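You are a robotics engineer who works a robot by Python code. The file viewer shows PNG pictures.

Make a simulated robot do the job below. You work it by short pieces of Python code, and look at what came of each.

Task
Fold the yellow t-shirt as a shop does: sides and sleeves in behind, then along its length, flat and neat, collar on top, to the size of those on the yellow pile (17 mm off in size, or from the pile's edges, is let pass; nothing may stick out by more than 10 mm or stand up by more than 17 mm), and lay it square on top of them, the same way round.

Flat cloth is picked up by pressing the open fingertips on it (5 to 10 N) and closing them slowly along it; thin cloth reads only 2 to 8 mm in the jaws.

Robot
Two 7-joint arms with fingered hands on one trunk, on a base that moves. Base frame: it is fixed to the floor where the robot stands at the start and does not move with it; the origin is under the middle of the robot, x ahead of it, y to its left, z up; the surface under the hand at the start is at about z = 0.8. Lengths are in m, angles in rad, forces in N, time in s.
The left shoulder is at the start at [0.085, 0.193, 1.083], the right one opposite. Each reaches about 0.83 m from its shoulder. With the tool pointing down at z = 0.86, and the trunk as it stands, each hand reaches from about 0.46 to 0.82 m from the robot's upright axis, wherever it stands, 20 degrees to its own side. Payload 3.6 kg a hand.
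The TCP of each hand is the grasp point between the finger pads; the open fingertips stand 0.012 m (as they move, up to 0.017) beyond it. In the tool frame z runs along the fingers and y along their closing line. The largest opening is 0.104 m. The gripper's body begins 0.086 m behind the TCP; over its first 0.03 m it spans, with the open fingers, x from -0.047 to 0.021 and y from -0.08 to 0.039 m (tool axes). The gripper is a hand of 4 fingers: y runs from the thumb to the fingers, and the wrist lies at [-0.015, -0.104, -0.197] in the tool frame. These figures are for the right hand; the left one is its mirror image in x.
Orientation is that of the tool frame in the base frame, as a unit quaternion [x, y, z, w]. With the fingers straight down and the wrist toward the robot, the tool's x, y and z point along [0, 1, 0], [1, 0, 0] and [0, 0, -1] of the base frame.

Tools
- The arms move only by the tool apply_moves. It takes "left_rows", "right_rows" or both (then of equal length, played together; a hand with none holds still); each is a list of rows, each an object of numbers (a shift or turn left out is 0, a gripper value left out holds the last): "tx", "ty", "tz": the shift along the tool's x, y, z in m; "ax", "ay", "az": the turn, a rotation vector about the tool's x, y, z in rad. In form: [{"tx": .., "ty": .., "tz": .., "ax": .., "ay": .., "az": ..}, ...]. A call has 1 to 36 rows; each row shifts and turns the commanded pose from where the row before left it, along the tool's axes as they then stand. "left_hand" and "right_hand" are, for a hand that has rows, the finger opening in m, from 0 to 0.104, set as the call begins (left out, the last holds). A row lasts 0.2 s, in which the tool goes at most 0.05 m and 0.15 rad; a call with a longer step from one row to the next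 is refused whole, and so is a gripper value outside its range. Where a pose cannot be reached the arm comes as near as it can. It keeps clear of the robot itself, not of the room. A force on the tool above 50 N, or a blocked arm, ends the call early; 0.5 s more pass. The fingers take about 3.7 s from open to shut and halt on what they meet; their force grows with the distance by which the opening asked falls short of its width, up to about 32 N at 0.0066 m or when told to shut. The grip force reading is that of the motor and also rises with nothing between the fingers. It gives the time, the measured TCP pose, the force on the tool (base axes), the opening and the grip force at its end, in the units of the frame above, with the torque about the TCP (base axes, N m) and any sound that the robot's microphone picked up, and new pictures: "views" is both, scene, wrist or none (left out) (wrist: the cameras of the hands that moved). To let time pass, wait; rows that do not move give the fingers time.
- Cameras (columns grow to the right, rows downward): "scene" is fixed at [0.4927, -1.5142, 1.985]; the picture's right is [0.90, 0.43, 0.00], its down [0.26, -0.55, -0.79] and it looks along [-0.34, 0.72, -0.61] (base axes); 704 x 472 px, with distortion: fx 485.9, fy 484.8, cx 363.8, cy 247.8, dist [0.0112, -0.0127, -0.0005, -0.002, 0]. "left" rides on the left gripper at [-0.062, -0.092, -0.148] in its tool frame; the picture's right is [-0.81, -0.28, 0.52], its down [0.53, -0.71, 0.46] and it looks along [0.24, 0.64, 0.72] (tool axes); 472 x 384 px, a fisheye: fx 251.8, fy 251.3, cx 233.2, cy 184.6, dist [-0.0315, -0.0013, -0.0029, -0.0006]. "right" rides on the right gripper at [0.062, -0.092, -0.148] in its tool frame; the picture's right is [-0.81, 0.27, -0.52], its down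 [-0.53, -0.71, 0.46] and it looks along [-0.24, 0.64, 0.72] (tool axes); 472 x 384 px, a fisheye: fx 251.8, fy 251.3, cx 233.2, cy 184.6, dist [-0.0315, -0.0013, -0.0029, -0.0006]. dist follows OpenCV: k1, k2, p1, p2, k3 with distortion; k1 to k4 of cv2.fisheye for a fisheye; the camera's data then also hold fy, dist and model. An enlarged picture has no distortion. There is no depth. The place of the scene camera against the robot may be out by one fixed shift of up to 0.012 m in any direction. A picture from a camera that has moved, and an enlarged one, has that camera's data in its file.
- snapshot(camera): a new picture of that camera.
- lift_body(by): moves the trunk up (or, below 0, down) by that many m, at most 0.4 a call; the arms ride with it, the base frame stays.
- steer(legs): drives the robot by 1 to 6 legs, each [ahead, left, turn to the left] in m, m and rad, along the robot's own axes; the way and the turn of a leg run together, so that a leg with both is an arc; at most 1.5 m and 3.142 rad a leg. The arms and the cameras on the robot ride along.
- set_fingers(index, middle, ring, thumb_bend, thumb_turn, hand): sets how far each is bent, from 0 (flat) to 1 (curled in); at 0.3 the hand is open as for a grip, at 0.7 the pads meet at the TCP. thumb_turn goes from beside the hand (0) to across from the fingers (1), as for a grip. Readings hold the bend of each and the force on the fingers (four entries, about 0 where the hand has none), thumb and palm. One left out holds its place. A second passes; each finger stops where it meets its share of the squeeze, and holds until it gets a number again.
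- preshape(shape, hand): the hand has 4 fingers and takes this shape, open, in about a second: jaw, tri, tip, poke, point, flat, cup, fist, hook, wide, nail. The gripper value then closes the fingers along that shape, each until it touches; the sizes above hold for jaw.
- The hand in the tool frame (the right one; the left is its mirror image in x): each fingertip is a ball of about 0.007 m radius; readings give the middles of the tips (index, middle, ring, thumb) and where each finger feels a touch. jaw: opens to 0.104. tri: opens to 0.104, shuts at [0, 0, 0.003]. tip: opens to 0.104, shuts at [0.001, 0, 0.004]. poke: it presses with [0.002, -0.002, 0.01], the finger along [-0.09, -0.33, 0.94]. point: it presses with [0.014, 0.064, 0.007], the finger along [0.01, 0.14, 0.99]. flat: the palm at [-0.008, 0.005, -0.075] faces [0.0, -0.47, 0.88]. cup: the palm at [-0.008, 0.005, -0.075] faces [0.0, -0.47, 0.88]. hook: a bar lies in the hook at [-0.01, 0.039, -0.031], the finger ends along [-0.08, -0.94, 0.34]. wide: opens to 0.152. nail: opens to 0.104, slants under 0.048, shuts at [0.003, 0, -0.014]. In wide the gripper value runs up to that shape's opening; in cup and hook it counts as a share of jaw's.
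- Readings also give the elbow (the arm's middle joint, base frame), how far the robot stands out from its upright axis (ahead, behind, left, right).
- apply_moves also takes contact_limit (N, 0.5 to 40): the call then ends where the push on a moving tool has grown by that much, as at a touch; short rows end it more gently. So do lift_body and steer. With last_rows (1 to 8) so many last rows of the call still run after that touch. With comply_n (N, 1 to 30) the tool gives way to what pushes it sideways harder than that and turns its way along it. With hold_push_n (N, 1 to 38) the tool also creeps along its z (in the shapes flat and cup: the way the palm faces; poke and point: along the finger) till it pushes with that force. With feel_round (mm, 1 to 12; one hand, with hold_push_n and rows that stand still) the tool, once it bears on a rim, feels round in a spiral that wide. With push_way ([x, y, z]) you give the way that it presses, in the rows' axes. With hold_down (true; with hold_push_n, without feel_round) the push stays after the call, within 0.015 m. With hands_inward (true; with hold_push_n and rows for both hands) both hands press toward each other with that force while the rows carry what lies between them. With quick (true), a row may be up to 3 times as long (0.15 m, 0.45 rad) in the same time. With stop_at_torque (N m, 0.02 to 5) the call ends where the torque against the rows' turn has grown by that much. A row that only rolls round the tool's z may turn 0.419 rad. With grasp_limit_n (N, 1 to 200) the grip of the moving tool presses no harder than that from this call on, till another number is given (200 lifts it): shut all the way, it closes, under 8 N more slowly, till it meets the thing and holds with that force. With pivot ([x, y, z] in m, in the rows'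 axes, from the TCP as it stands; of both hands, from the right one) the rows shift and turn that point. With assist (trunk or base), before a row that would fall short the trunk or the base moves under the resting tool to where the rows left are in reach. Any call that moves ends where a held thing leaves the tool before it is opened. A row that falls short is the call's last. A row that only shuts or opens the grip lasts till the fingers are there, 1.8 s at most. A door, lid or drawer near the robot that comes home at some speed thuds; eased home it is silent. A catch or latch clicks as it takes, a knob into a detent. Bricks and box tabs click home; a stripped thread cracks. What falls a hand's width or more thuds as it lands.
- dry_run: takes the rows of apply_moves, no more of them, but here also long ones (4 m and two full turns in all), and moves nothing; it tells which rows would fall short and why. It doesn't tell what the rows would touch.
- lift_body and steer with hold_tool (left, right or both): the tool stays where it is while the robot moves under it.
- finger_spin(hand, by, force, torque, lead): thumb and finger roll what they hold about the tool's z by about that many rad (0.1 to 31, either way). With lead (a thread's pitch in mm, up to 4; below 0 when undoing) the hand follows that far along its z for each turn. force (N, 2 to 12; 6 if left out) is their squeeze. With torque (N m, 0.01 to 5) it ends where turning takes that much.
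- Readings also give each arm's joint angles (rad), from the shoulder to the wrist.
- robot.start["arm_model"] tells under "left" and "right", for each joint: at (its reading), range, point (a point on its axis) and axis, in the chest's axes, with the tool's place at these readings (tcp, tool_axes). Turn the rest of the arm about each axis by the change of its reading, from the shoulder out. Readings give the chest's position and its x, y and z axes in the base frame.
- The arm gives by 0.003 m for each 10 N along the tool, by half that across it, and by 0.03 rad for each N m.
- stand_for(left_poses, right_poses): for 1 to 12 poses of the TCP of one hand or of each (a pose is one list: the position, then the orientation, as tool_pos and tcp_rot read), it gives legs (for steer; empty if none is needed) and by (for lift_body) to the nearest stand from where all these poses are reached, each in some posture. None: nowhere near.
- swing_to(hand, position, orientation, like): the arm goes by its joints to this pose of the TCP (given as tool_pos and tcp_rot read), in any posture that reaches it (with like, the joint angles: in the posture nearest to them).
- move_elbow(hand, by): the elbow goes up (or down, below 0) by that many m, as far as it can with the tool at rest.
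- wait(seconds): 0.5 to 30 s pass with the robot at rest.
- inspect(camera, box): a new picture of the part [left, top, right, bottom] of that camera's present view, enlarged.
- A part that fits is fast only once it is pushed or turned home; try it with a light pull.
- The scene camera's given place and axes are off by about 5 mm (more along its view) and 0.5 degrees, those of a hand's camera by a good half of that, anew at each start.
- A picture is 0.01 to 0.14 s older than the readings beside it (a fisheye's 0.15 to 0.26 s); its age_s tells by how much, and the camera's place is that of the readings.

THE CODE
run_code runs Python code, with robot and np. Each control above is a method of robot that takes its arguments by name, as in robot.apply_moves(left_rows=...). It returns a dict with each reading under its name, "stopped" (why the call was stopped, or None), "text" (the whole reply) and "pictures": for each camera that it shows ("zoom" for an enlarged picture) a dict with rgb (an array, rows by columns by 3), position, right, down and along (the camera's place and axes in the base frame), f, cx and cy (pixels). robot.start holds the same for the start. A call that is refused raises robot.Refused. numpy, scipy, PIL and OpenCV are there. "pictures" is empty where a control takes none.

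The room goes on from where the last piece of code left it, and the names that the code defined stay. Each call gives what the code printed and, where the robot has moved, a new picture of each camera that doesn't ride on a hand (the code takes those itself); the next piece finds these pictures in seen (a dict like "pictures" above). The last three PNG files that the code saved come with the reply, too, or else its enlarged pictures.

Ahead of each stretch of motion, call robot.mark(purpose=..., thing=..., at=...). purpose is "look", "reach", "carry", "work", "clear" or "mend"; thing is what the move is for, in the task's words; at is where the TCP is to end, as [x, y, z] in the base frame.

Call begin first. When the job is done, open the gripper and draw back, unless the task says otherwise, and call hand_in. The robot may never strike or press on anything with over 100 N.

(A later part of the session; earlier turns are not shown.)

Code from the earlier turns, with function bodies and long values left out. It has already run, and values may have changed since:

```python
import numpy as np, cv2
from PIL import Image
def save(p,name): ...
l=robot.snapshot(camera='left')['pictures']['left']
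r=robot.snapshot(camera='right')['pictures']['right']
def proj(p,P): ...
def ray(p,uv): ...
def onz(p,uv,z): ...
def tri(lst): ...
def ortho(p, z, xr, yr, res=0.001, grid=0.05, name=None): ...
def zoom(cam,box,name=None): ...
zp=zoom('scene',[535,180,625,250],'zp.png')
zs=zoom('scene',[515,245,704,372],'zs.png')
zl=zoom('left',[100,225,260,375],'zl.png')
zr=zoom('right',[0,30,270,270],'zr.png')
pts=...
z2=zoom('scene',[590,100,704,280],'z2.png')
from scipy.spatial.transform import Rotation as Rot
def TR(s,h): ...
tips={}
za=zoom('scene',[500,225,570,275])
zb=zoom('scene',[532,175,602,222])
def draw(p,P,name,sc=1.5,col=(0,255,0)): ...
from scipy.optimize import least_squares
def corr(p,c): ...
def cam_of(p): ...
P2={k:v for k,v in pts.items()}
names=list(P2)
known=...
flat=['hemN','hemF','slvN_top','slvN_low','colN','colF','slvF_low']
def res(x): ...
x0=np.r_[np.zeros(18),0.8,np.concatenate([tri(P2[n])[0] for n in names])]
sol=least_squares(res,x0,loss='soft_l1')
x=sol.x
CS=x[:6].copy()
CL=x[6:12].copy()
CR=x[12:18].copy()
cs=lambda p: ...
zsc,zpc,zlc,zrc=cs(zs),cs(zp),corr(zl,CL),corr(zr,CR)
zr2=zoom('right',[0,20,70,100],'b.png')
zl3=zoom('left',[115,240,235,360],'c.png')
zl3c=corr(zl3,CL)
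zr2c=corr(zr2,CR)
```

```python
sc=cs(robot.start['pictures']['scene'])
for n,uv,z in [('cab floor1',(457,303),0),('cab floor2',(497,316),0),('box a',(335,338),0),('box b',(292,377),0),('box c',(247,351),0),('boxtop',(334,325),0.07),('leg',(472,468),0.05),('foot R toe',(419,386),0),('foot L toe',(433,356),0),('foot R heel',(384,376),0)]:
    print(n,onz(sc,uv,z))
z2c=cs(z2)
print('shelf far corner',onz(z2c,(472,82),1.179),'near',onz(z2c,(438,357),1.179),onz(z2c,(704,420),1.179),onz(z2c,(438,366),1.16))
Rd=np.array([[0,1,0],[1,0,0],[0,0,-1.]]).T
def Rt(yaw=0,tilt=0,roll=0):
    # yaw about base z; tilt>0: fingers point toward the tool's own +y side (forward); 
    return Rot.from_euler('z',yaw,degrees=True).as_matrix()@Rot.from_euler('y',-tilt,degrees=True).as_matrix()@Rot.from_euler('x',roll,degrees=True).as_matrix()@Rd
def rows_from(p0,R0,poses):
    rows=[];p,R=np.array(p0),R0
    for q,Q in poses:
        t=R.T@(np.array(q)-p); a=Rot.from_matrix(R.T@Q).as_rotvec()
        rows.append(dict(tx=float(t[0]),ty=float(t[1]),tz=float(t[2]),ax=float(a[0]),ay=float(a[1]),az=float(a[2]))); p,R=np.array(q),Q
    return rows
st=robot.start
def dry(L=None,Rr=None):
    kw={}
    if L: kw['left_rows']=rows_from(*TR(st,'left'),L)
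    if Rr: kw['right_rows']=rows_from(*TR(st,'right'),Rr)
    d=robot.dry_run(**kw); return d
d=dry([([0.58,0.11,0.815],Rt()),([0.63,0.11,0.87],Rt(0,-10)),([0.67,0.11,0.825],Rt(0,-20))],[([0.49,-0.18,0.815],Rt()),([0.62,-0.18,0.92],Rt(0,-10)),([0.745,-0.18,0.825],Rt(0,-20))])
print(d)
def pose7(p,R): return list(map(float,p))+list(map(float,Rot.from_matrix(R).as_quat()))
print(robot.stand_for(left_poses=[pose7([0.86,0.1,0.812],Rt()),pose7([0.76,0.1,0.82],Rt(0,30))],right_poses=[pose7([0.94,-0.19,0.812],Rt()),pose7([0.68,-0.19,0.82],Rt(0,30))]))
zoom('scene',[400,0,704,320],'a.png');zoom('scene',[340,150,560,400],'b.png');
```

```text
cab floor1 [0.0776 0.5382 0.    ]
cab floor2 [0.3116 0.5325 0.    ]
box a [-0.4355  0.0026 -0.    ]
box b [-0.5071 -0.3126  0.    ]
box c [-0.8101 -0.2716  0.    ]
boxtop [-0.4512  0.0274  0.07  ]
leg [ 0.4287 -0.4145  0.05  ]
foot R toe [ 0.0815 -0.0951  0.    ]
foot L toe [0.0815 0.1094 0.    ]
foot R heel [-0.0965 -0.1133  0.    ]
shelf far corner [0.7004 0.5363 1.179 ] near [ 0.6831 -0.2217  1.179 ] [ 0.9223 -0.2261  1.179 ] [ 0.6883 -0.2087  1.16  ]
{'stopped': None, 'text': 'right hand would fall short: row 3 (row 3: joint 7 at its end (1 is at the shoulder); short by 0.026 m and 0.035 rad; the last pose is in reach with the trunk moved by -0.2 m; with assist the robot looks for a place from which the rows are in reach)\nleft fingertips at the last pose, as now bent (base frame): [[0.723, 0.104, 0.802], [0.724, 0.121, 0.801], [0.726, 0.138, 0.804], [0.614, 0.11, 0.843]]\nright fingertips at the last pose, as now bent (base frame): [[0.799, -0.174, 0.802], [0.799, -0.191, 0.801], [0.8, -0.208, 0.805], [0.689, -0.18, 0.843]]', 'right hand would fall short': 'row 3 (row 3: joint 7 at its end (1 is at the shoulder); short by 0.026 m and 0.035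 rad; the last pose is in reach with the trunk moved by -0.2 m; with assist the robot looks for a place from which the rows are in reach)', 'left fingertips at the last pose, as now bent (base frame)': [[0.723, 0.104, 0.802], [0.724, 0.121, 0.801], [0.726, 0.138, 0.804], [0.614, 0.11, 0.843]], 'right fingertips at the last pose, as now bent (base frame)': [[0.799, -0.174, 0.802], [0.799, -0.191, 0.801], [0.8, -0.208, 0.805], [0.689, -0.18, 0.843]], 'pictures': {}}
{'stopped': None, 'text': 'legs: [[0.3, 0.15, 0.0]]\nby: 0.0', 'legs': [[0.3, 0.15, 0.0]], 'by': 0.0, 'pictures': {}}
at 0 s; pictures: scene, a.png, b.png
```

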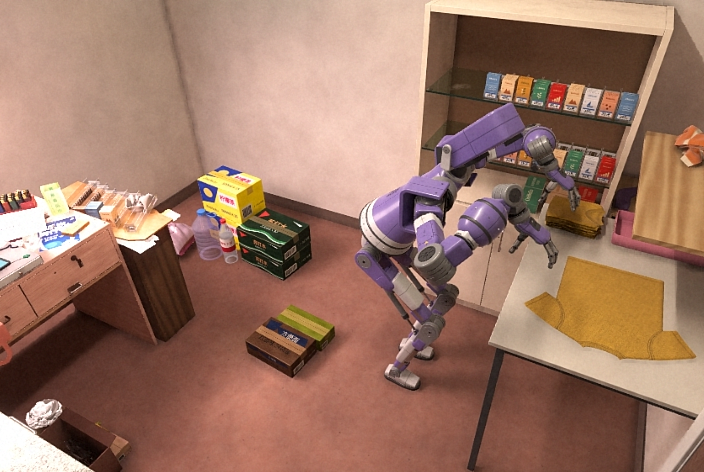

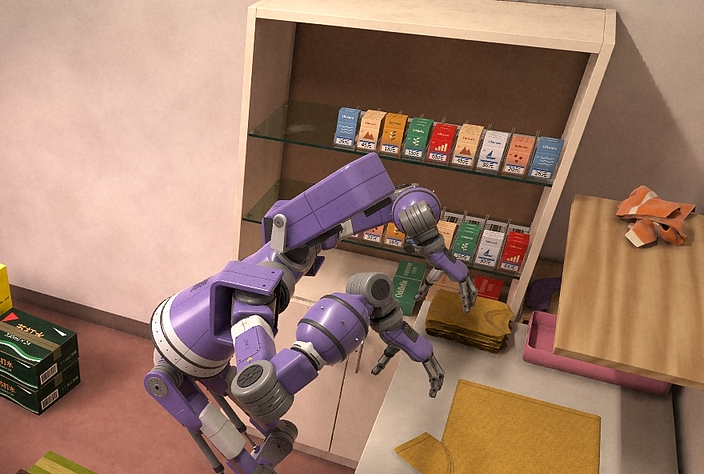

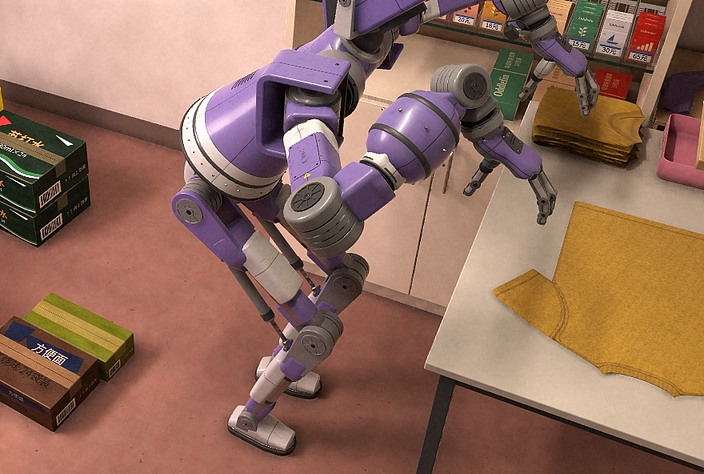

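```python
AM=robot.start['arm_model']
def fk(h,q,chest_p,chest_R):
    m=AM[h]; R=np.eye(3); t=np.zeros(3); pts=[]
    for i in range(7):
        pt=R@np.array(m['point'][i])+t; ax=R@np.array(m['axis'][i]); ax/=np.linalg.norm(ax); pts.append(pt)
        Q=Rot.from_rotvec(ax*(q[i]-m['at'][i])).as_matrix(); R=Q@R; t=Q@(t-pt)+pt
    p=R@np.array(m['tcp'])+t; T=R@np.array(m['tool_axes']).T
    return chest_p+chest_R@p, chest_R@T, chest_p+np.array(pts)@chest_R.T
def chest(s): return np.array(s['chest position']), np.array(s['chest axes']).T
print(fk('right',st['right_joint angles'],*chest(st)))
def dryb(base,L=None,Rr=None,cur=(0,0,0)):
    # dry run as if the robot stood at base=(x,y,heading deg) instead of cur
    def T(b): return np.array([b[0],b[1],0]),Rot.from_euler('z',b[2],degrees=True).as_matrix()
    tb,Rb=T(base);tc,Rc=T(cur)
    f=lambda ps:[(tc+Rc@Rb.T@(np.array(p)-tb),Rc@Rb.T@R) for p,R in ps] if ps else None
    d=dry(f(L),f(Rr))
    return ' | '.join(x for x in d['text'].split('\n') if 'fingertips' not in x)
for base in [(0,0,0),(0.08,0,0),(0.15,0,0),(0.08,-0.05,0)]:
  for tl in (0,-20):
    print('near',base,tl,dryb(base,[([0.58,0.11,0.815],Rt()),([0.63,0.11,0.87],Rt(0,tl/2)),([0.67,0.11,0.825],Rt(0,tl))],[([0.49,-0.18,0.815],Rt()),([0.62,-0.18,0.92],Rt(0,tl/2)),([0.745,-0.18,0.825],Rt(0,tl))]))
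for base in [(0.15,0,0),(0.2,0,0),(0.25,0,0),(0.2,0.05,0),(0.2,0,-10)]:
  for yw in (0,20,35):
    print('far',base,yw,dryb(base,[([0.86,0.1,0.812],Rt()),([0.81,0.1,0.86],Rt(0,15)),([0.76,0.1,0.82],Rt(0,30))],[([0.935,-0.185,0.812],Rt(yw)),([0.8,-0.185,0.9],Rt(yw/2,20)),([0.68,-0.185,0.82],Rt(0,30))]))
```

```text
(array([ 0.4395, -0.2503,  1.046 ]), array([[ 0.    ,  1.    ,  0.0018],
       [ 1.    , -0.    , -0.    ],
       [-0.    ,  0.0018, -1.    ]]), array([[ 0.0847, -0.1246,  1.0825],
       [ 0.0847, -0.1926,  1.0825],
       [ 0.1139, -0.2815,  1.083 ],
       [ 0.2043, -0.4815,  1.1016],
       [ 0.2605, -0.4234,  1.1546],
       [ 0.3347, -0.2652,  1.2432],
       [ 0.3679, -0.2653,  1.1992]]))
near (0, 0, 0) 0 every row is in reach
near (0, 0, 0) -20 right hand would fall short: row 3 (row 3: joint 7 at its end (1 is at the shoulder); short by 0.026 m and 0.035 rad; the last pose is in reach with the trunk moved by -0.2 m; with assist the robot looks for a place from which the rows are in reach)
near (0.08, 0, 0) 0 right hand would fall short: row 1 (row 1: joint 4 at its end (1 is at the shoulder); short by 0.116 m and 0.0 rad; another posture of the arm reaches the last pose; with assist the robot looks for a place from which the rows are in reach)
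near (0.08, 0, 0) -20 right hand would fall short: row 1 (row 1: joint 4 at its end (1 is at the shoulder); short by 0.116 m and 0.0 rad; another posture of the arm reaches the last pose; with assist the robot looks for a place from which the rows are in reach)
near (0.15, 0, 0) 0 right hand would fall short: row 1, 2 (row 1: joint 4 at its end (1 is at the shoulder); short by 0.179 m and 0.0 rad; another posture of the arm reaches the last pose; with assist the robot looks for a place from which the rows are in reach)
near (0.15, 0, 0) -20 right hand would fall short: row 1, 2 (row 1: joint 4 at its end (1 is at the shoulder); short by 0.179 m and 0.0 rad; another posture of the arm reaches the last pose; with assist the robot looks for a place from which the rows are in reach)
near (0.08, -0.05, 0) 0 right hand would fall short: row 1 (row 1: joint 4 at its end (1 is at the shoulder); short by 0.132 m and 0.0 rad; another posture of the arm reaches the last pose; with assist the robot looks for a place from which the rows are in reach)
near (0.08, -0.05, 0) -20 right hand would fall short: row 1 (row 1: joint 4 at its end (1 is at the shoulder); short by 0.132 m and 0.0 rad; another posture of the arm reaches the last pose; with assist the robot looks for a place from which the rows are in reach)
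far (0.15, 0, 0) 0 right hand would fall short: row 3 (row 3: joint 5 at its end (1 is at the shoulder); short by 0.078 m and 0.087 rad; another posture of the arm reaches the last pose; with assist the robot looks for a place from which the rows are in reach)
far (0.15, 0, 0) 20 right hand would fall short: row 1, 3 (row 1: joint 7 at its end (1 is at the shoulder); short by 0.056 m and 0.035 rad; another posture of the arm reaches the last pose; with assist the robot looks for a place from which the rows are in reach)
far (0.15, 0, 0) 35 right hand would fall short: row 1, 2, 3 (row 1: joint 7 at its end (1 is at the shoulder); short by 0.125 m and 0.192 rad; another posture of the arm reaches the last pose; with assist the robot looks for a place from which the rows are in reach)
far (0.2, 0, 0) 0 right hand would fall short: row 3 (row 3: joint 5 at its end (1 is at the shoulder); short by 0.085 m and 0.105 rad; another posture of the arm reaches the last pose; with assist the robot looks for a place from which the rows are in reach)
far (0.2, 0, 0) 20 right hand would fall short: row 3 (row 3: joint 5 at its end (1 is at the shoulder); short by 0.083 m and 0.14 rad; another posture of the arm reaches the last pose; with assist the robot looks for a place from which the rows are in reach)
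far (0.2, 0, 0) 35 right hand would fall short: row 1, 2, 3 (row 1: joint 7 at its end (1 is at the shoulder); short by 0.084 m and 0.122 rad; another posture of the arm reaches the last pose; with assist the robot looks for a place from which the rows are in reach)
far (0.25, 0, 0) 0 right hand would fall short: row 3 (row 3: joint 5 at its end (1 is at the shoulder); short by 0.097 m and 0.122 rad; the last pose is in reach with the trunk moved by 0.05 m; with assist the robot looks for a place from which the rows are in reach)
far (0.25, 0, 0) 20 right hand would fall short: row 3 (row 3: joint 5 at its end (1 is at the shoulder); short by 0.09 m and 0.157 rad; the last pose is in reach with the trunk moved by 0.05 m; with assist the robot looks for a place from which the rows are in reach)
far (0.25, 0, 0) 35 right hand would fall short: row 1, 3 (row 1: joint 7 at its end (1 is at the shoulder); short by 0.047 m and 0.087 rad; the last pose is in reach with the trunk moved by 0.05 m; with assist the robot looks for a place from which the rows are in reach)
far (0.2, 0.05, 0) 0 right hand would fall short: row 3 (row 3: joint 5 at its end (1 is at the shoulder); short by 0.08 m and 0.087 rad; another posture of the arm reaches the last pose; with assist the robot looks for a place from which the rows are in reach)
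far (0.2, 0.05, 0) 20 right hand would fall short: row 1, 3 (row 1: joint 7 at its end (1 is at the shoulder); short by 0.031 m and 0.035 rad; another posture of the arm reaches the last pose; with assist the robot looks for a place from which the rows are in reach)
far (0.2, 0.05, 0) 35 right hand would fall short: row 1, 2, 3 (row 1: joint 7 at its end (1 is at the shoulder); short by 0.111 m and 0.192 rad; another posture of the arm reaches the last pose; with assist the robot looks for a place from which the rows are in reach)
far (0.2, 0, -10) 0 right hand would fall short: row 3 (row 3: joint 5 at its end (1 is at the shoulder); short by 0.083 m and 0.087 rad; another posture of the arm reaches the last pose; with assist the robot looks for a place from which the rows are in reach)
far (0.2, 0, -10) 20 right hand would fall short: row 1, 3 (row 1: joint 7 at its end (1 is at the shoulder); short by 0.035 m and 0.035 rad; another posture of the arm reaches the last pose; with assist the robot looks for a place from which the rows are in reach)
far (0.2, 0, -10) 35 right hand would fall short: row 1, 2, 3 (row 1: joint 7 at its end (1 is at the shoulder); short by 0.105 m and 0.192 rad; another posture of the arm reaches the last pose; with assist the robot looks for a place from which the rows are in reach)
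at 0 s; pictures: scene
```

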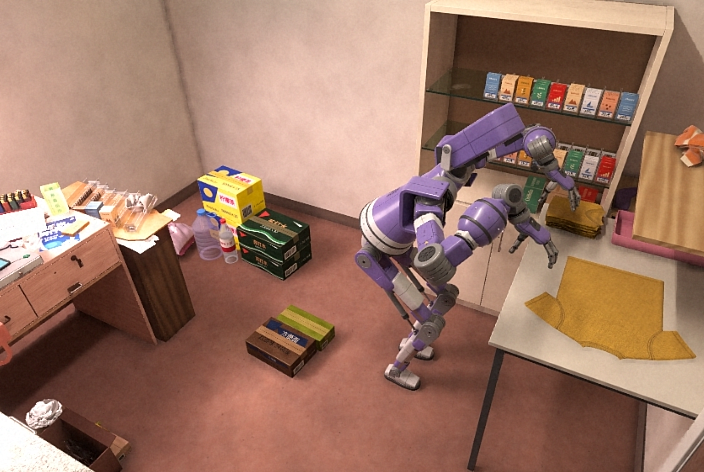

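```python
def ik(h,p,R,q0,ch,w=0.002):
    rg=np.array(AM[h]['range'])
    def f(q):
        P,T,_=fk(h,q,*ch); return np.r_[P-p,0.2*Rot.from_matrix(T@R.T).as_rotvec(),w*(q-q0)]
    s=least_squares(f,np.clip(q0,rg[:,0]+1e-3,rg[:,1]-1e-3),bounds=(rg[:,0],rg[:,1])); return s.x,np.linalg.norm(f(s.x)[:6]),fk(h,s.x,*ch)[2]
def chest_at(b,s=None):
    p,R=chest(s or robot.start); Rb=Rot.from_euler('z',b[2],degrees=True).as_matrix(); return np.array([b[0],b[1],0])+Rb@p,Rb@R
q0=np.array([2.0,1.0,-1.0,2.1,1.44,-1.70,0.95])
for p,R,b in [([0.49,-0.19,0.89],Rt(),(0,0,0)),([0.49,-0.19,0.812],Rt(),(0,0,0)),([0.745,-0.19,0.825],Rt(0,-20),(0,0,0)),([0.935,-0.19,0.812],Rt(),(0.2,0,0)),([0.68,-0.19,0.82],Rt(0,30),(0.2,0,0)),([0.68,-0.19,0.82],Rt(0,15),(0.2,0,0))]:
    q,e,P=ik('right',np.array(p),R,q0,chest_at(b)); print(q,round(e,4),P[3],P[5])
```

```text
[ 1.7831  1.0738 -1.1233  2.292   0.9236 -1.5019  1.1322] 0.0 [ 0.2492 -0.4543  1.0314] [ 0.3856 -0.2051  1.0873]
[ 1.6101  1.0736 -1.215   2.2583  0.7009 -1.3581  1.1787] 0.0 [ 0.2375 -0.4537  1.0012] [ 0.3856 -0.2051  1.0093]
[ 2.0615  0.1097 -1.2239  0.1998  1.1889 -1.1784  0.0902] 0.0189 [ 0.3973 -0.1995  1.0624] [ 0.6861 -0.2042  1.0443]
[ 1.8859  0.4992 -1.2763  1.0318  0.9429 -1.0256  0.5894] 0.0001 [ 0.5637 -0.3174  1.0136] [ 0.8304 -0.2051  1.0092]
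[ 1.348   1.19   -1.3504  2.4776 -0.2115 -1.269   1.5515] 0.0001 [ 0.3875 -0.4716  0.9839] [ 0.491  -0.2051  0.9388]
[ 1.4779  1.161  -1.2456  2.4358  0.2922 -1.3039  1.3587] 0.0001 [ 0.4069 -0.4677  0.9957] [ 0.5281 -0.2051  0.9836]
at 0 s; pictures: none, as the robot has not moved
```

```python
O=np.array([0.720,0.135]); ev=np.array([-0.022,-1.]); ev/=np.linalg.norm(ev); eu=np.array([-ev[1],ev[0]])
def UV(u,v,z): return np.r_[O+u*eu+v*ev,z]
def toUV(p): d=np.array(p[:2])-O; return d@eu,d@ev
YAW0=np.degrees(np.arctan2(eu[1],eu[0])); print(eu,YAW0)
def show(s):
    global st
    st=s
    print('stopped',s['stopped'],'t',s['clock'])
    for h in('left','right'):
        print(h,np.array(s[h+'_tool_pos']),'F',s[h+'_wrist_force'],'op',s[h+'_opening'],'g',s[h+'_finger_force'],'ff',s.get(h+'_finger forces'),'elb',s[h+'_elbow'],'q',s[h+'_joint angles'])
    extra=[x for x in s['text'].split('\n') if not x.startswith(('left_','right_','clock','chest axes','trunk travel'))]
    print(extra)
tgt=np.array([0.50,-0.18,0.90]); Rg=Rt(-32)
q,e,P=ik('right',tgt,Rg,q0,chest(st)); print(q,e,P[3])
robot.mark(purpose='reach',thing='near sleeve of the yellow t-shirt',at=[0.5,-0.175,0.82])
try:
    show(robot.swing_to(hand='right',position=list(tgt),orientation=list(Rot.from_matrix(Rg).as_quat()),like=list(q)))
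except robot.Refused as ex: print('refused',ex)
```

```text
[ 0.9998 -0.022 ] -1.2603038465035896
[ 1.8809  0.8242 -1.1985  2.2038  0.8522 -1.9601  1.682 ] 3.236679865850101e-05 [ 0.3106 -0.4031  1.0294]
stopped None t 4.7
left [0.4657 0.1355 1.0144] F [-0.2, 0.1, -0.1] op 0.1036 g 0.1 ff [0.0, 0.1, 0.1, 0.1, 0.1, 0.0] elb [0.297, 0.419, 1.126] q [2.316, 0.897, -1.253, 2.265, 1.293, -1.702, 1.302]
right [ 0.4997 -0.1802  0.8997] F [0.2, -0.3, 0.1] op 0.104 g 0.1 ff [0.0, 0.0, 0.1, 0.0, 0.0, 0.0] elb [0.31, -0.403, 1.027] q [1.868, 0.82, -1.185, 2.204, 0.845, -1.967, 1.681]
['robot x, y, heading: [-0.0045, 0.0049, 0.001]', 'stands out: [0.56, 0.28, 0.49, 0.47]', 'chest position: [0.068, 0.0, 1.0936]']
at 5 s; pictures: scene
```

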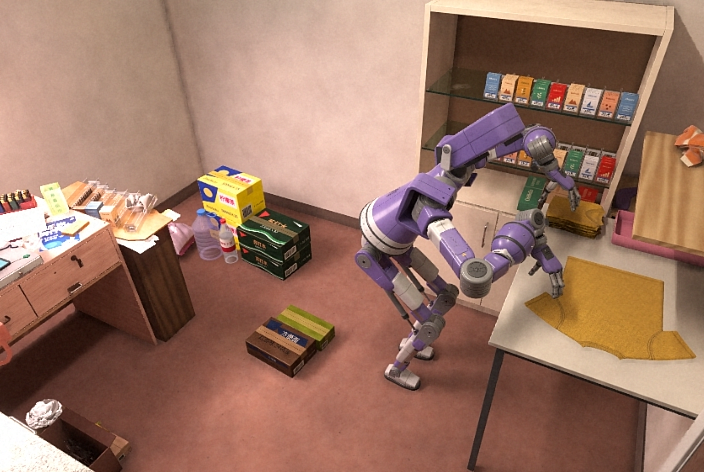

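```python
from scipy.spatial.transform import Slerp
def ease(n): t=np.arange(1,n+1)/n; return 0.5*t+0.5*(3*t*t-2*t**3)
def line(p0,R0,p1,R1,n,arc=0.0):
    sl=Slerp([0,1],Rot.from_matrix([R0,R1]))
    return [(np.array(p0)*(1-t)+np.array(p1)*t+np.array([0,0,arc*np.sin(np.pi*t)]),sl(min(t,1)).as_matrix()) for t in ease(n)]
def go(L=None,Rr=None,check=True,**kw):
    a={}
    if L: a['left_rows']=rows_from(*TR(st,'left'),L)
    if Rr: a['right_rows']=rows_from(*TR(st,'right'),Rr)
    if check:
        d=robot.dry_run(**a)['text']
        if 'fall short' in d: print(d); raise RuntimeError('short')
    s=robot.apply_moves(**a,**kw); show(s); return s
def tipsw(h,s=None):
    s=s or st; p,R=TR(s,h); return p+np.array(s[h+'_fingertips'])@R.T
pL=UV(-0.144,0.026,0.83); pR=np.array([0.5015,-0.174,0.83])
robot.mark(purpose='reach',thing='near hem corner and near sleeve of the yellow t-shirt',at=list(pL))
s=go(line(*TR(st,'left'),pL,Rt(YAW0),14),line(*TR(st,'right'),pR,Rt(-32),14),left_hand=0.024,right_hand=0.03,views='wrist')
print(st['left_fingertips'],st['right_fingertips']); print(tipsw('left'),tipsw('right'))
def wshot(h,half=90,name=None,off=(0,0,0.01)):
    p=robot.snapshot(camera=h)['pictures'][h]; P,R=TR(st,h); c=proj(p,P+R@np.array(off))
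    box=[int(max(0,c[0]-half)),int(max(0,c[1]-half)),int(min(472,c[0]+half)),int(min(384,c[1]+half))]
    return p,zoom(h,box,name)
pl,zl_=wshot('left',80,'a.png'); pr,zr_=wshot('right',80,'b.png')
Image.fromarray(np.hstack([pl['rgb'],pr['rgb']])).save('c.png')
```

```text
stopped None t 7.9
left [0.5748 0.1119 0.8298] F [0.0, -0.3, -0.1] op 0.0226 g 0.0 ff [0.0, 0.0, 0.0, 0.1, 0.0, 0.0] elb [0.331, 0.381, 1.034] q [1.96, 0.738, -1.496, 1.904, 0.815, -1.314, 1.223]
right [ 0.5012 -0.1738  0.8303] F [0.0, -0.2, 0.0] op 0.0292 g 0.1 ff [0.0, 0.0, 0.1, 0.1, 0.0, 0.0] elb [0.307, -0.404, 1.018] q [1.862, 0.831, -1.422, 2.178, 0.738, -1.801, 1.794]
["left joints allow a turn about the tool's z of: [2.793, -2.443]", "right joints allow a turn about the tool's z of: [1.222, -4.538]", 'robot x, y, heading: [-0.0045, 0.0049, 0.001]', 'stands out: [0.63, 0.28, 0.44, 0.47]', 'chest position: [0.0681, -0.0, 1.0928]']
[[-0.0066, 0.0194, 0.0039], [0.0112, 0.0195, 0.0039], [0.027, 0.0189, 0.0], [0.0, -0.0197, 0.0026]] [[0.0051, 0.0226, 0.0045], [-0.0106, 0.0222, 0.0039], [-0.0275, 0.0229, 0.0001], [0.0002, -0.022, 0.0028]]
[[0.5941 0.105  0.8258]
 [0.5945 0.1228 0.8258]
 [0.5942 0.1386 0.8298]
 [0.5551 0.1122 0.8273]] [[ 0.5231 -0.1815  0.8258]
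 [ 0.5144 -0.1946  0.8264]
 [ 0.506  -0.2093  0.8302]
 [ 0.4827 -0.1619  0.8275]]
at 8 s; pictures: scene, a.png, b.png, c.png
```

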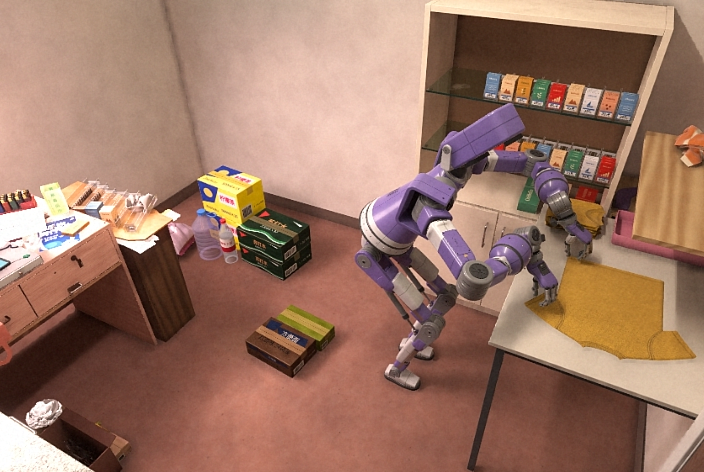

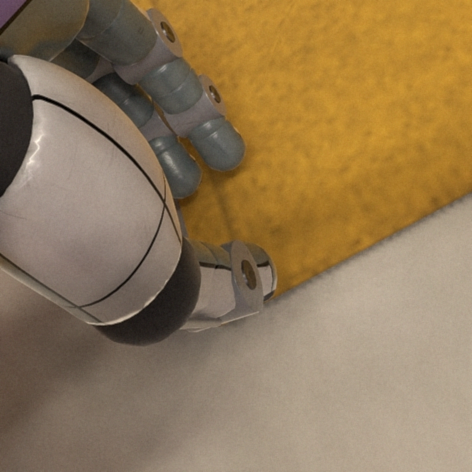

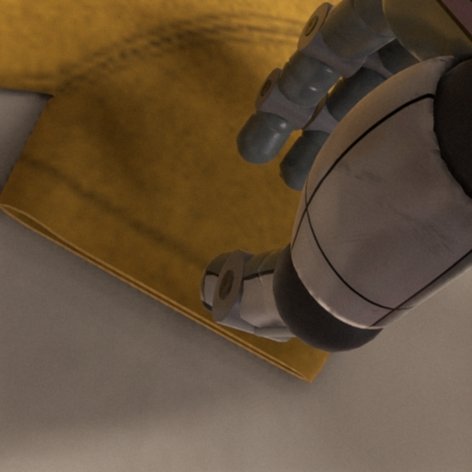

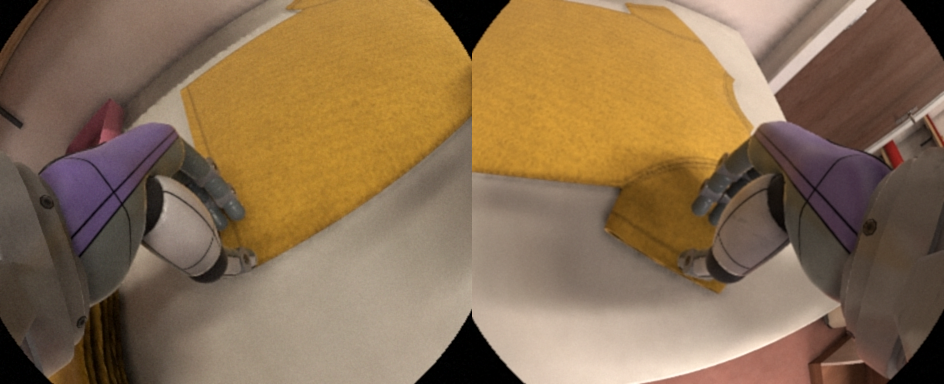

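```python
for uv in [(277,295),(470,193)]: print(onz(zl_,uv,0.802))
for uv in [(0,207),(310,381),(150,293),(53,96)]: print(onz(zr_,uv,0.802))
print(proj(zl_,tipsw('left')),proj(zr_,tipsw('right')))
```

```text
[0.5533 0.1146 0.802 ]
[0.5517 0.0517 0.802 ]
[ 0.5107 -0.1084  0.802 ]
[ 0.4521 -0.1972  0.802 ]
[ 0.4838 -0.1484  0.802 ]
[ 0.5454 -0.1243  0.802 ]
[[221.5421 142.14  ]
 [175.5037 170.6022]
 [129.261  192.6737]
 [240.2572 265.4968]] [[262.4994 137.4042]
 [303.0521 162.7945]
 [351.9176 183.1165]
 [233.3253 271.0978]]
at 8 s; pictures: none, as the robot has not moved
```

```python
robot.mark(purpose='reach',thing='near hem corner and near sleeve of the yellow t-shirt',at=[0.576,0.112,0.812])
def seq(h,p1,R1,n,hold=0):
    L=line(*TR(st,h),p1,R1,n); return L+[L[-1]]*hold
s=go(seq('left',UV(-0.143,0.026,0.822),Rt(YAW0,2),2,6),seq('right',[0.5005,-0.1735,0.822],Rt(-32,2),2,6),hold_push_n=7)
print(tipsw('left'),tipsw('right'))
print(s['text'])
pl,zl_=wshot('left',80,'a.png'); pr,zr_=wshot('right',80,'b.png')
```

```text
stopped None t 9.9
left [0.5773 0.1116 0.8135] F [-1.3, 0.1, 7.2] op 0.0237 g 0.1 ff [0.0, 0.1, 0.0, 0.0, 0.0, 0.0] elb [0.326, 0.383, 1.023] q [1.911, 0.749, -1.508, 1.915, 0.719, -1.267, 1.253]
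right [ 0.5006 -0.1737  0.8139] F [-0.6, -1.0, 7.4] op 0.0307 g 0.1 ff [0.1, 0.1, 0.0, 0.0, 0.0, 0.0] elb [0.306, -0.403, 1.009] q [1.824, 0.827, -1.456, 2.182, 0.656, -1.785, 1.812]
["left joints allow a turn about the tool's z of: [3.491, -2.269]", "right joints allow a turn about the tool's z of: [1.222, -4.538]", 'robot x, y, heading: [-0.0045, 0.0049, 0.001]', 'stands out: [0.63, 0.28, 0.45, 0.47]', 'chest position: [0.067, -0.0, 1.0929]']
[[0.5967 0.1044 0.8105]
 [0.5973 0.1222 0.8104]
 [0.5969 0.1381 0.8142]
 [0.5577 0.1121 0.8101]] [[ 0.5226 -0.1813  0.8102]
 [ 0.514  -0.1944  0.8107]
 [ 0.5056 -0.2091  0.8145]
 [ 0.481  -0.1612  0.8099]]
clock: 9.9
left_tool_pos: [0.5773, 0.1116, 0.8135]
left_tcp_rot: [0.717, 0.697, 0.013, 0.017]
left_wrist_force: [-1.3, 0.1, 7.2]
left_mean force: [-0.89, 0.2, 5.8]
left_torque: [0.04, 0.14, 0.03]
left_opening: 0.0237
left_finger_force: 0.1
left_shape: jaw
left_bend: [0.61, 0.61, 0.61, 0.61, 1.0]
left_finger forces: [0.0, 0.1, 0.0, 0.0, 0.0, 0.0]
left_fingertips: [[-0.0066, 0.0194, 0.0039], [0.0112, 0.0195, 0.0039], [0.027, 0.0189, 0.0], [0.0, -0.0197, 0.0026]]
left_joint angles: [1.911, 0.749, -1.508, 1.915, 0.719, -1.267, 1.253]
left_elbow: [0.326, 0.383, 1.023]
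right_tool_pos: [0.5006, -0.1737, 0.8139]
right_tcp_rot: [0.873, 0.487, 0.009, 0.014]
right_wrist_force: [-0.6, -1.0, 7.4]
right_mean force: [-0.46, -0.34, 5.21]
right_torque: [0.1, 0.14, 0.02]
right_opening: 0.0307
right_finger_force: 0.1
right_shape: jaw
right_bend: [0.59, 0.59, 0.58, 0.58, 1.0]
right_finger forces: [0.1, 0.1, 0.0, 0.0, 0.0, 0.0]
right_fingertips: [[0.0051, 0.0226, 0.0045], [-0.0106, 0.0222, 0.0039], [-0.0275, 0.0229, 0.0001], [0.0003, -0.0234, 0.0032]]
right_joint angles: [1.824, 0.827, -1.456, 2.182, 0.656, -1.785, 1.812]
right_elbow: [0.306, -0.403, 1.009]
left joints allow a turn about the tool's z of: [3.491, -2.269]
right joints allow a turn about the tool's z of: [1.222, -4.538]
trunk travel left (down, up): [-0.313, 0.223]
robot x, y, heading: [-0.0045, 0.0049, 0.001]
stands out: [0.63, 0.28, 0.45, 0.47]
chest position: [0.067, -0.0, 1.0929]
chest axes: [[0.833, 0.0, -0.5533], [0.0, 1.0, 0.0], [0.5533, 0.0, 0.833]]
at 10 s; pictures: scene, a.png, b.png
```

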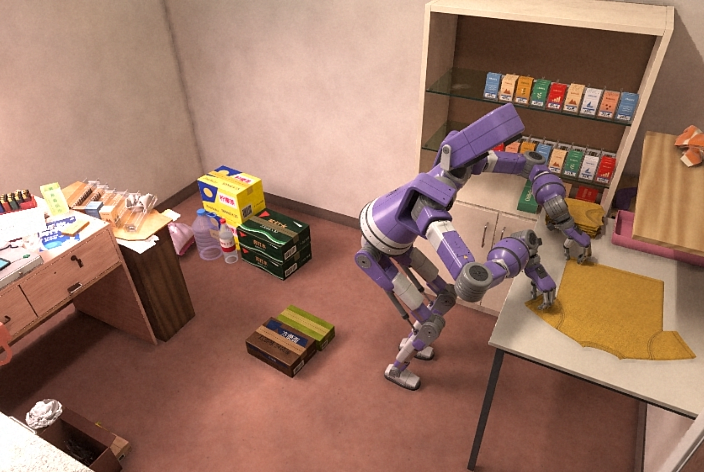

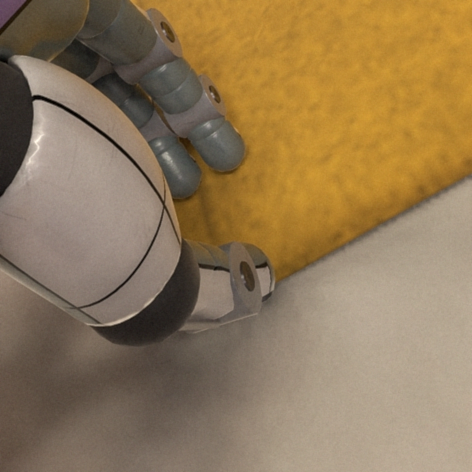

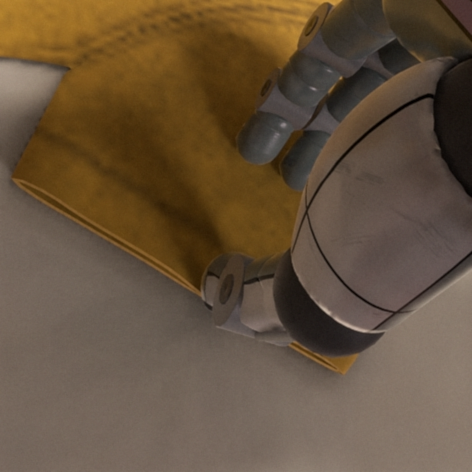

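```python
robot.mark(purpose='work',thing='pinch the near edge of the yellow t-shirt',at=[0.588,0.111,0.813])
def crow(total,n,N,sign=1):
    return [dict(ty=sign*total/n,tz=sign*total/n*0.035) if i<n else dict(ty=0.0) for i in range(N)]
s=robot.apply_moves(left_rows=crow(0.010,4,9),right_rows=crow(0.013,5,9),left_hand=0.0,right_hand=0.0,hold_push_n=7); show(s)
print(tipsw('left'),tipsw('right'))
pl,zl_=wshot('left',80,'a.png'); pr,zr_=wshot('right',80,'b.png')
zoom('scene',[515,240,625,340],'c.png');
```

```text
stopped None t 12.2
left [0.5875 0.1109 0.8133] F [-0.3, -1.1, 5.9] op 0.0 g 31.7 ff [0.0, 0.0, 0.1, 0.1, 0.0, 0.0] elb [0.329, 0.379, 1.022] q [1.911, 0.731, -1.503, 1.873, 0.723, -1.25, 1.236]
right [ 0.5124 -0.1799  0.8133] F [-0.7, -0.1, 6.0] op 0.0 g 32.7 ff [0.0, 0.0, 0.0, 0.1, 0.1, 0.1] elb [0.305, -0.404, 1.009] q [1.826, 0.833, -1.449, 2.143, 0.651, -1.754, 1.78]
["left joints allow a turn about the tool's z of: [2.618, -2.443]", "right joints allow a turn about the tool's z of: [1.222, -4.538]", 'robot x, y, heading: [-0.0045, 0.0049, 0.001]', 'stands out: [0.63, 0.28, 0.44, 0.47]', 'chest position: [0.0672, -0.0, 1.0928]']
[[0.5917 0.1033 0.8086]
 [0.5891 0.1215 0.8089]
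 [0.587  0.1384 0.8119]
 [0.5799 0.1114 0.8096]] [[ 0.5188 -0.1759  0.8093]
 [ 0.5075 -0.1899  0.809 ]
 [ 0.498  -0.2027  0.812 ]
 [ 0.5051 -0.1755  0.8096]]
at 13 s; pictures: scene, a.png, b.png, c.png
```

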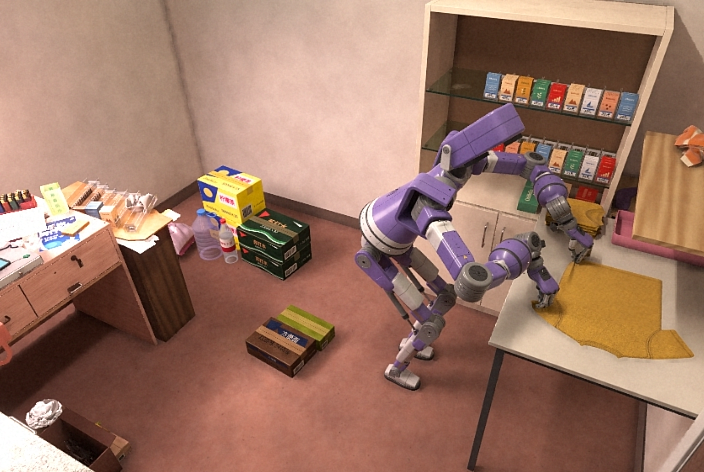

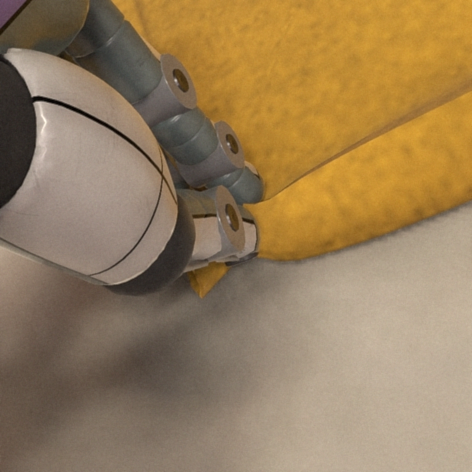

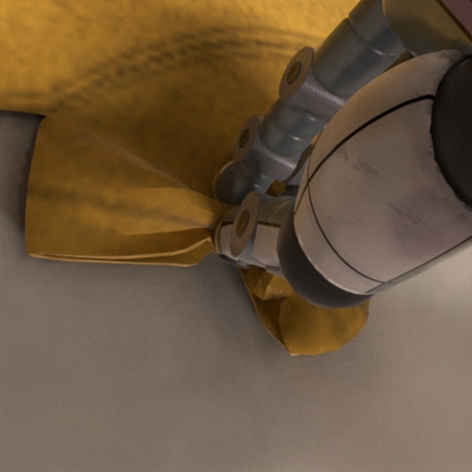

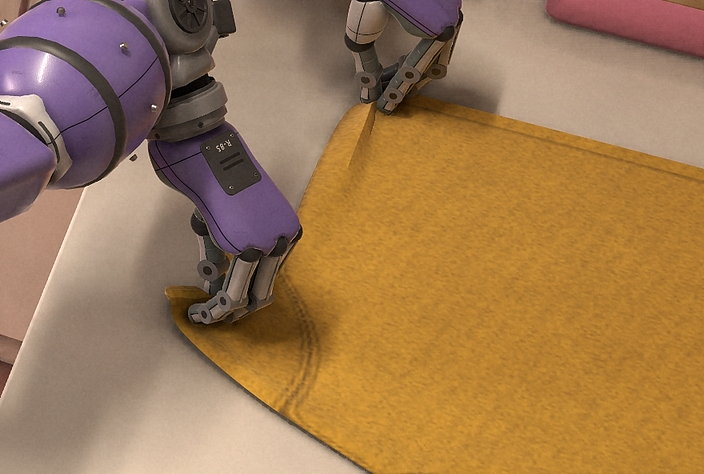

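```python
def top(name='a.png',z=0.803,box=(505,240,704,374),xr=(0.42,1.0),yr=(-0.36,0.18),res=0.0006,grid=0.05):
    p=cs(zoom('scene',list(box))); ortho(p,z,xr,yr,res=res,grid=grid,name=name); return p
p=top()
```

```text
at 13 s; pictures: a.png
```

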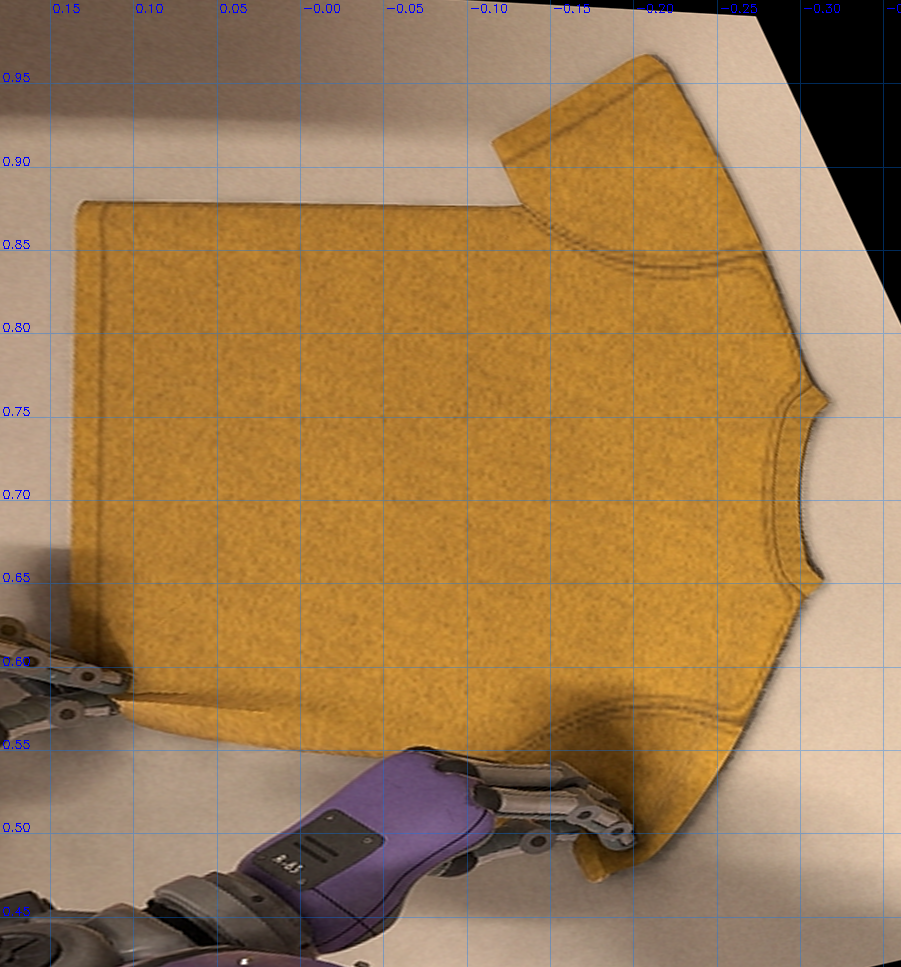

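```python
O=np.array([0.7135,0.137]); ev=np.array([-0.017,-1.]); ev/=np.linalg.norm(ev); eu=np.array([-ev[1],ev[0]]); YAW0=np.degrees(np.arctan2(eu[1],eu[0]))
def arc(p0,p1,h,Rf,ths):
    out=[]
    for th in ths:
        t=(1-np.cos(th))/2; p=np.array(p0)*(1-t)+np.array(p1)*t; p[2]+=h*np.sin(th); out.append((p,Rf(th/np.pi)))
    return out
A0L=np.array(st['left_tool_pos']);A0R=np.array(st['right_tool_pos'])
A1L=np.array([0.657,0.110,0.826]);A1R=np.array([0.722,-0.183,0.826])
RfL=lambda s:Rt(YAW0,2-27*s)
RfR=lambda s:Rt(-32*np.cos(np.pi*s),2-14*s,-14*np.sin(np.pi*s))
print(RfR(0.5)[:,0])
ths=np.linspace(0,np.pi,21)[1:]
print(dry(arc(A0L,A1L,0.034,RfL,ths),arc(A0R,A1R,0.092,RfR,ths))['text'])
robot.mark(purpose='work',thing='fold the near side and sleeve of the yellow t-shirt in',at=list(A1R))
s=go(arc(A0L,A1L,0.034,RfL,ths[:10]),arc(A0R,A1R,0.092,RfR,ths[:10]))
pl,zl_=wshot('left',110); pr,zr_=wshot('right',110)
Image.fromarray(np.hstack([zl_['rgb'],zr_['rgb']])).save('a.png')
zoom('scene',[515,230,665,370],'c.png');
```

```text
[-0.0211  0.9703 -0.241 ]
every row is in reach
left fingertips at the last pose, as now bent (base frame): [[0.658, 0.104, 0.816], [0.656, 0.122, 0.818], [0.656, 0.138, 0.822], [0.649, 0.111, 0.823]]
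right fingertips at the last pose, as now bent (base frame): [[0.721, -0.176, 0.817], [0.728, -0.193, 0.818], [0.736, -0.207, 0.821], [0.713, -0.188, 0.821]]
stopped None t 15.8
left [0.6225 0.1113 0.8508] F [-0.1, -0.4, 0.0] op 0.0 g 32.2 ff [0.0, 0.0, 0.0, 0.0, 0.0, 0.1] elb [0.361, 0.336, 1.05] q [2.025, 0.567, -1.422, 1.489, 1.107, -1.361, 0.913]
right [ 0.6176 -0.1811  0.9083] F [-0.1, 0.2, -0.4] op 0.0 g 32.0 ff [0.0, 0.1, 0.0, 0.1, 0.0, 0.1] elb [0.346, -0.365, 1.069] q [2.084, 0.675, -1.374, 1.653, 0.946, -1.56, 0.829]
["left joints allow a turn about the tool's z of: [1.571, -1.571]", "right joints allow a turn about the tool's z of: [1.92, -1.745]", 'robot x, y, heading: [-0.0045, 0.0049, 0.001]', 'stands out: [0.68, 0.28, 0.41, 0.44]', 'chest position: [0.068, 0.0001, 1.0935]']
at 16 s; pictures: scene, a.png, c.png
```

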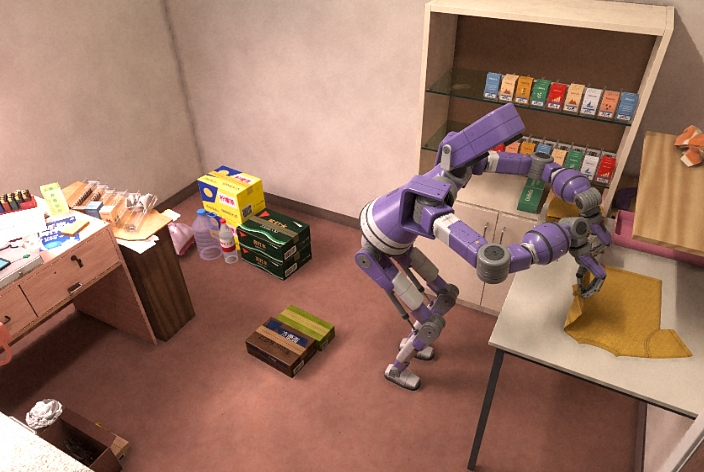

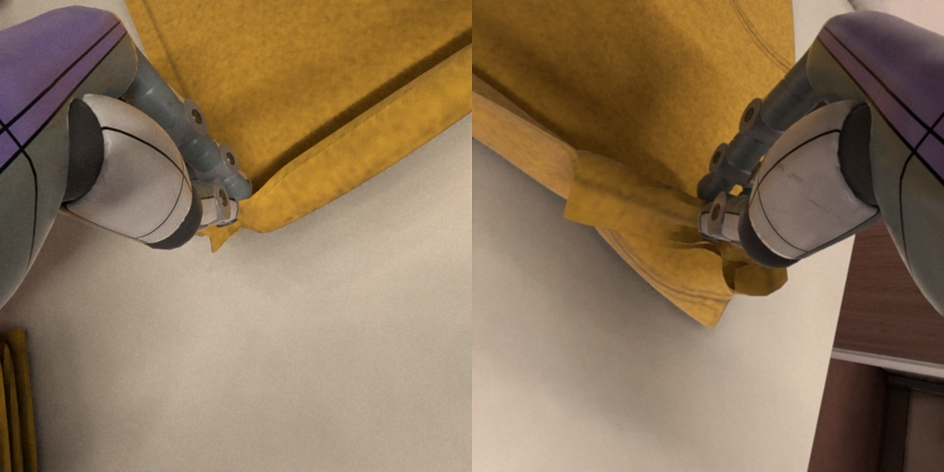

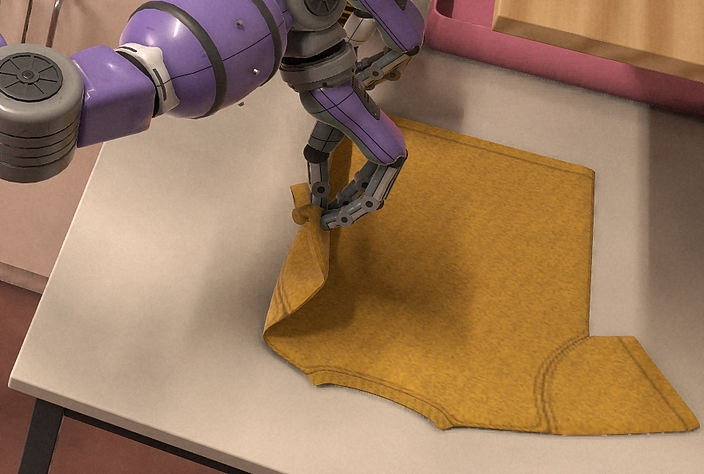

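```python
s=go(arc(A0L,A1L,0.034,RfL,ths[10:]),arc(A0R,A1R,0.092,RfR,ths[10:]))
pl,zl_=wshot('left',130); pr,zr_=wshot('right',130)
Image.fromarray(np.hstack([zl_['rgb'],zr_['rgb']])).save('b.png')
zoom('scene',[535,240,675,370],'c.png');
ortho(pl,0.806,(0.5,0.9),(-0.36,0.18),res=0.0008,name='o1.png');ortho(pr,0.806,(0.5,0.9),(-0.36,0.18),res=0.0008,name='o2.png')
Image.fromarray(np.hstack([np.array(Image.open('o1.png')),np.array(Image.open('o2.png'))])).save('a.png')
for n in 'bc': Image.open(n+'.png').copy().save(n+'2.png')
```

```text
stopped None t 18.5
left [0.6571 0.1099 0.8253] F [0.0, -0.8, 0.3] op 0.0 g 32.3 ff [0.0, 0.0, 0.0, 0.0, 0.1, 0.0] elb [0.389, 0.257, 1.047] q [2.023, 0.298, -1.398, 0.89, 1.271, -1.419, 0.572]
right [ 0.7216 -0.1841  0.8251] F [0.2, 0.3, 0.4] op 0.0 g 32.0 ff [0.0, 0.0, 0.1, 0.0, 0.0, 0.0] elb [0.39, -0.254, 1.046] q [2.002, 0.284, -1.215, 0.494, 1.393, -1.182, -0.408]
["left joints allow a turn about the tool's z of: [0.698, -0.698]", "right joints allow a turn about the tool's z of: [1.396, 0.0]", 'robot x, y, heading: [-0.0045, 0.0049, 0.001]', 'stands out: [0.79, 0.28, 0.33, 0.33]', 'chest position: [0.0678, 0.0, 1.0942]']
at 19 s; pictures: scene, a.png, b2.png, c2.png
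```

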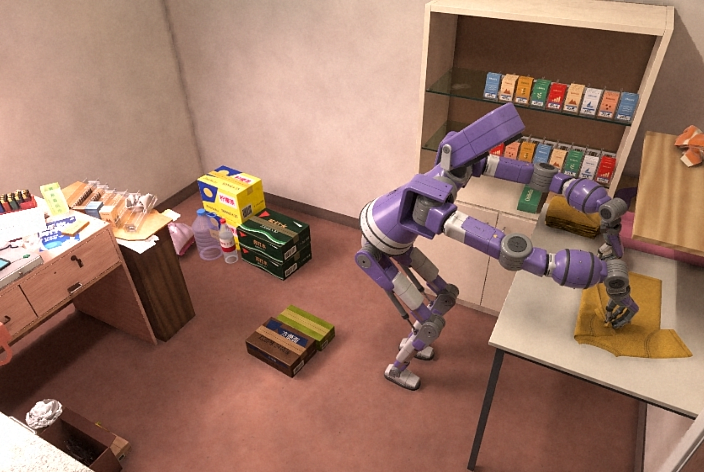

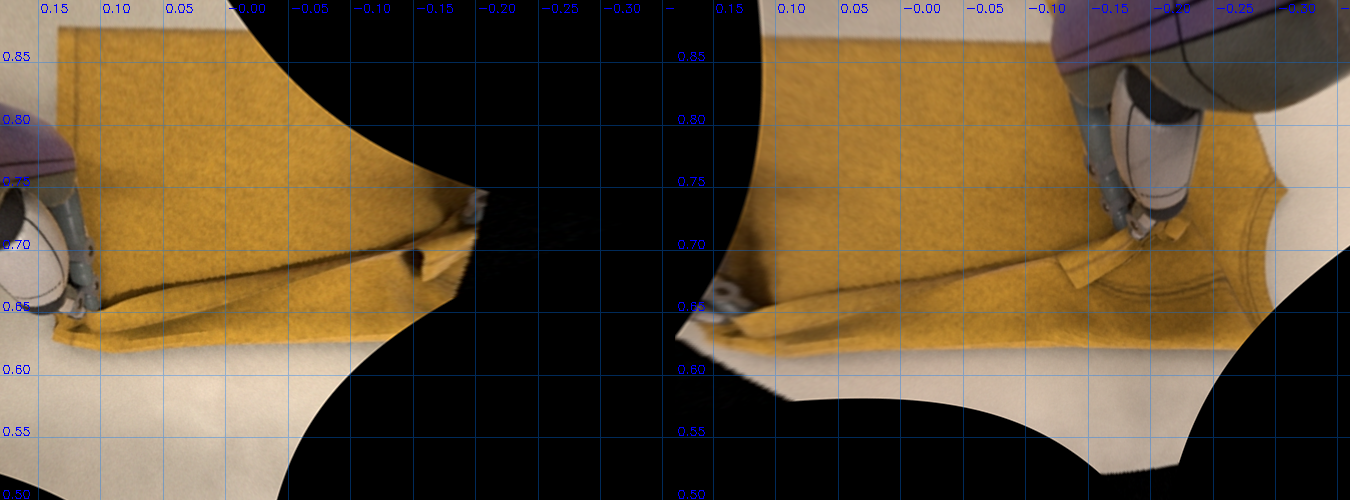

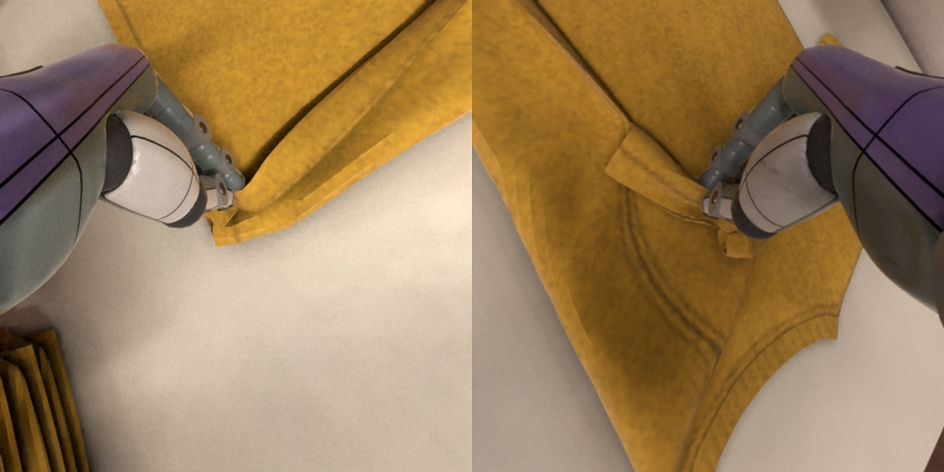

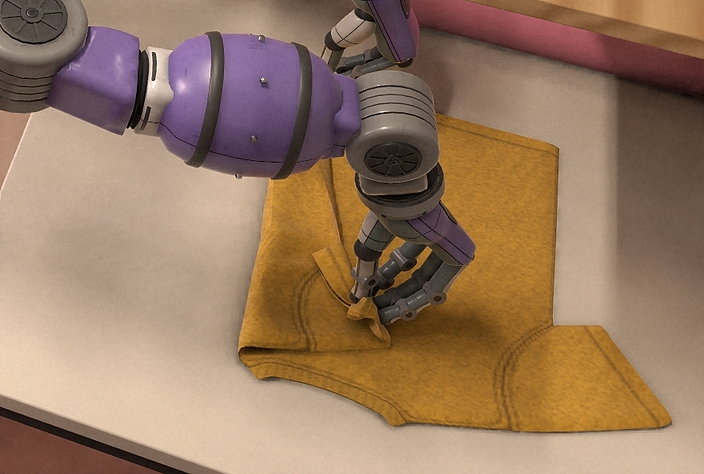

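```python
p=top(z=0.805)
```

```text
at 19 s; pictures: a.png
```

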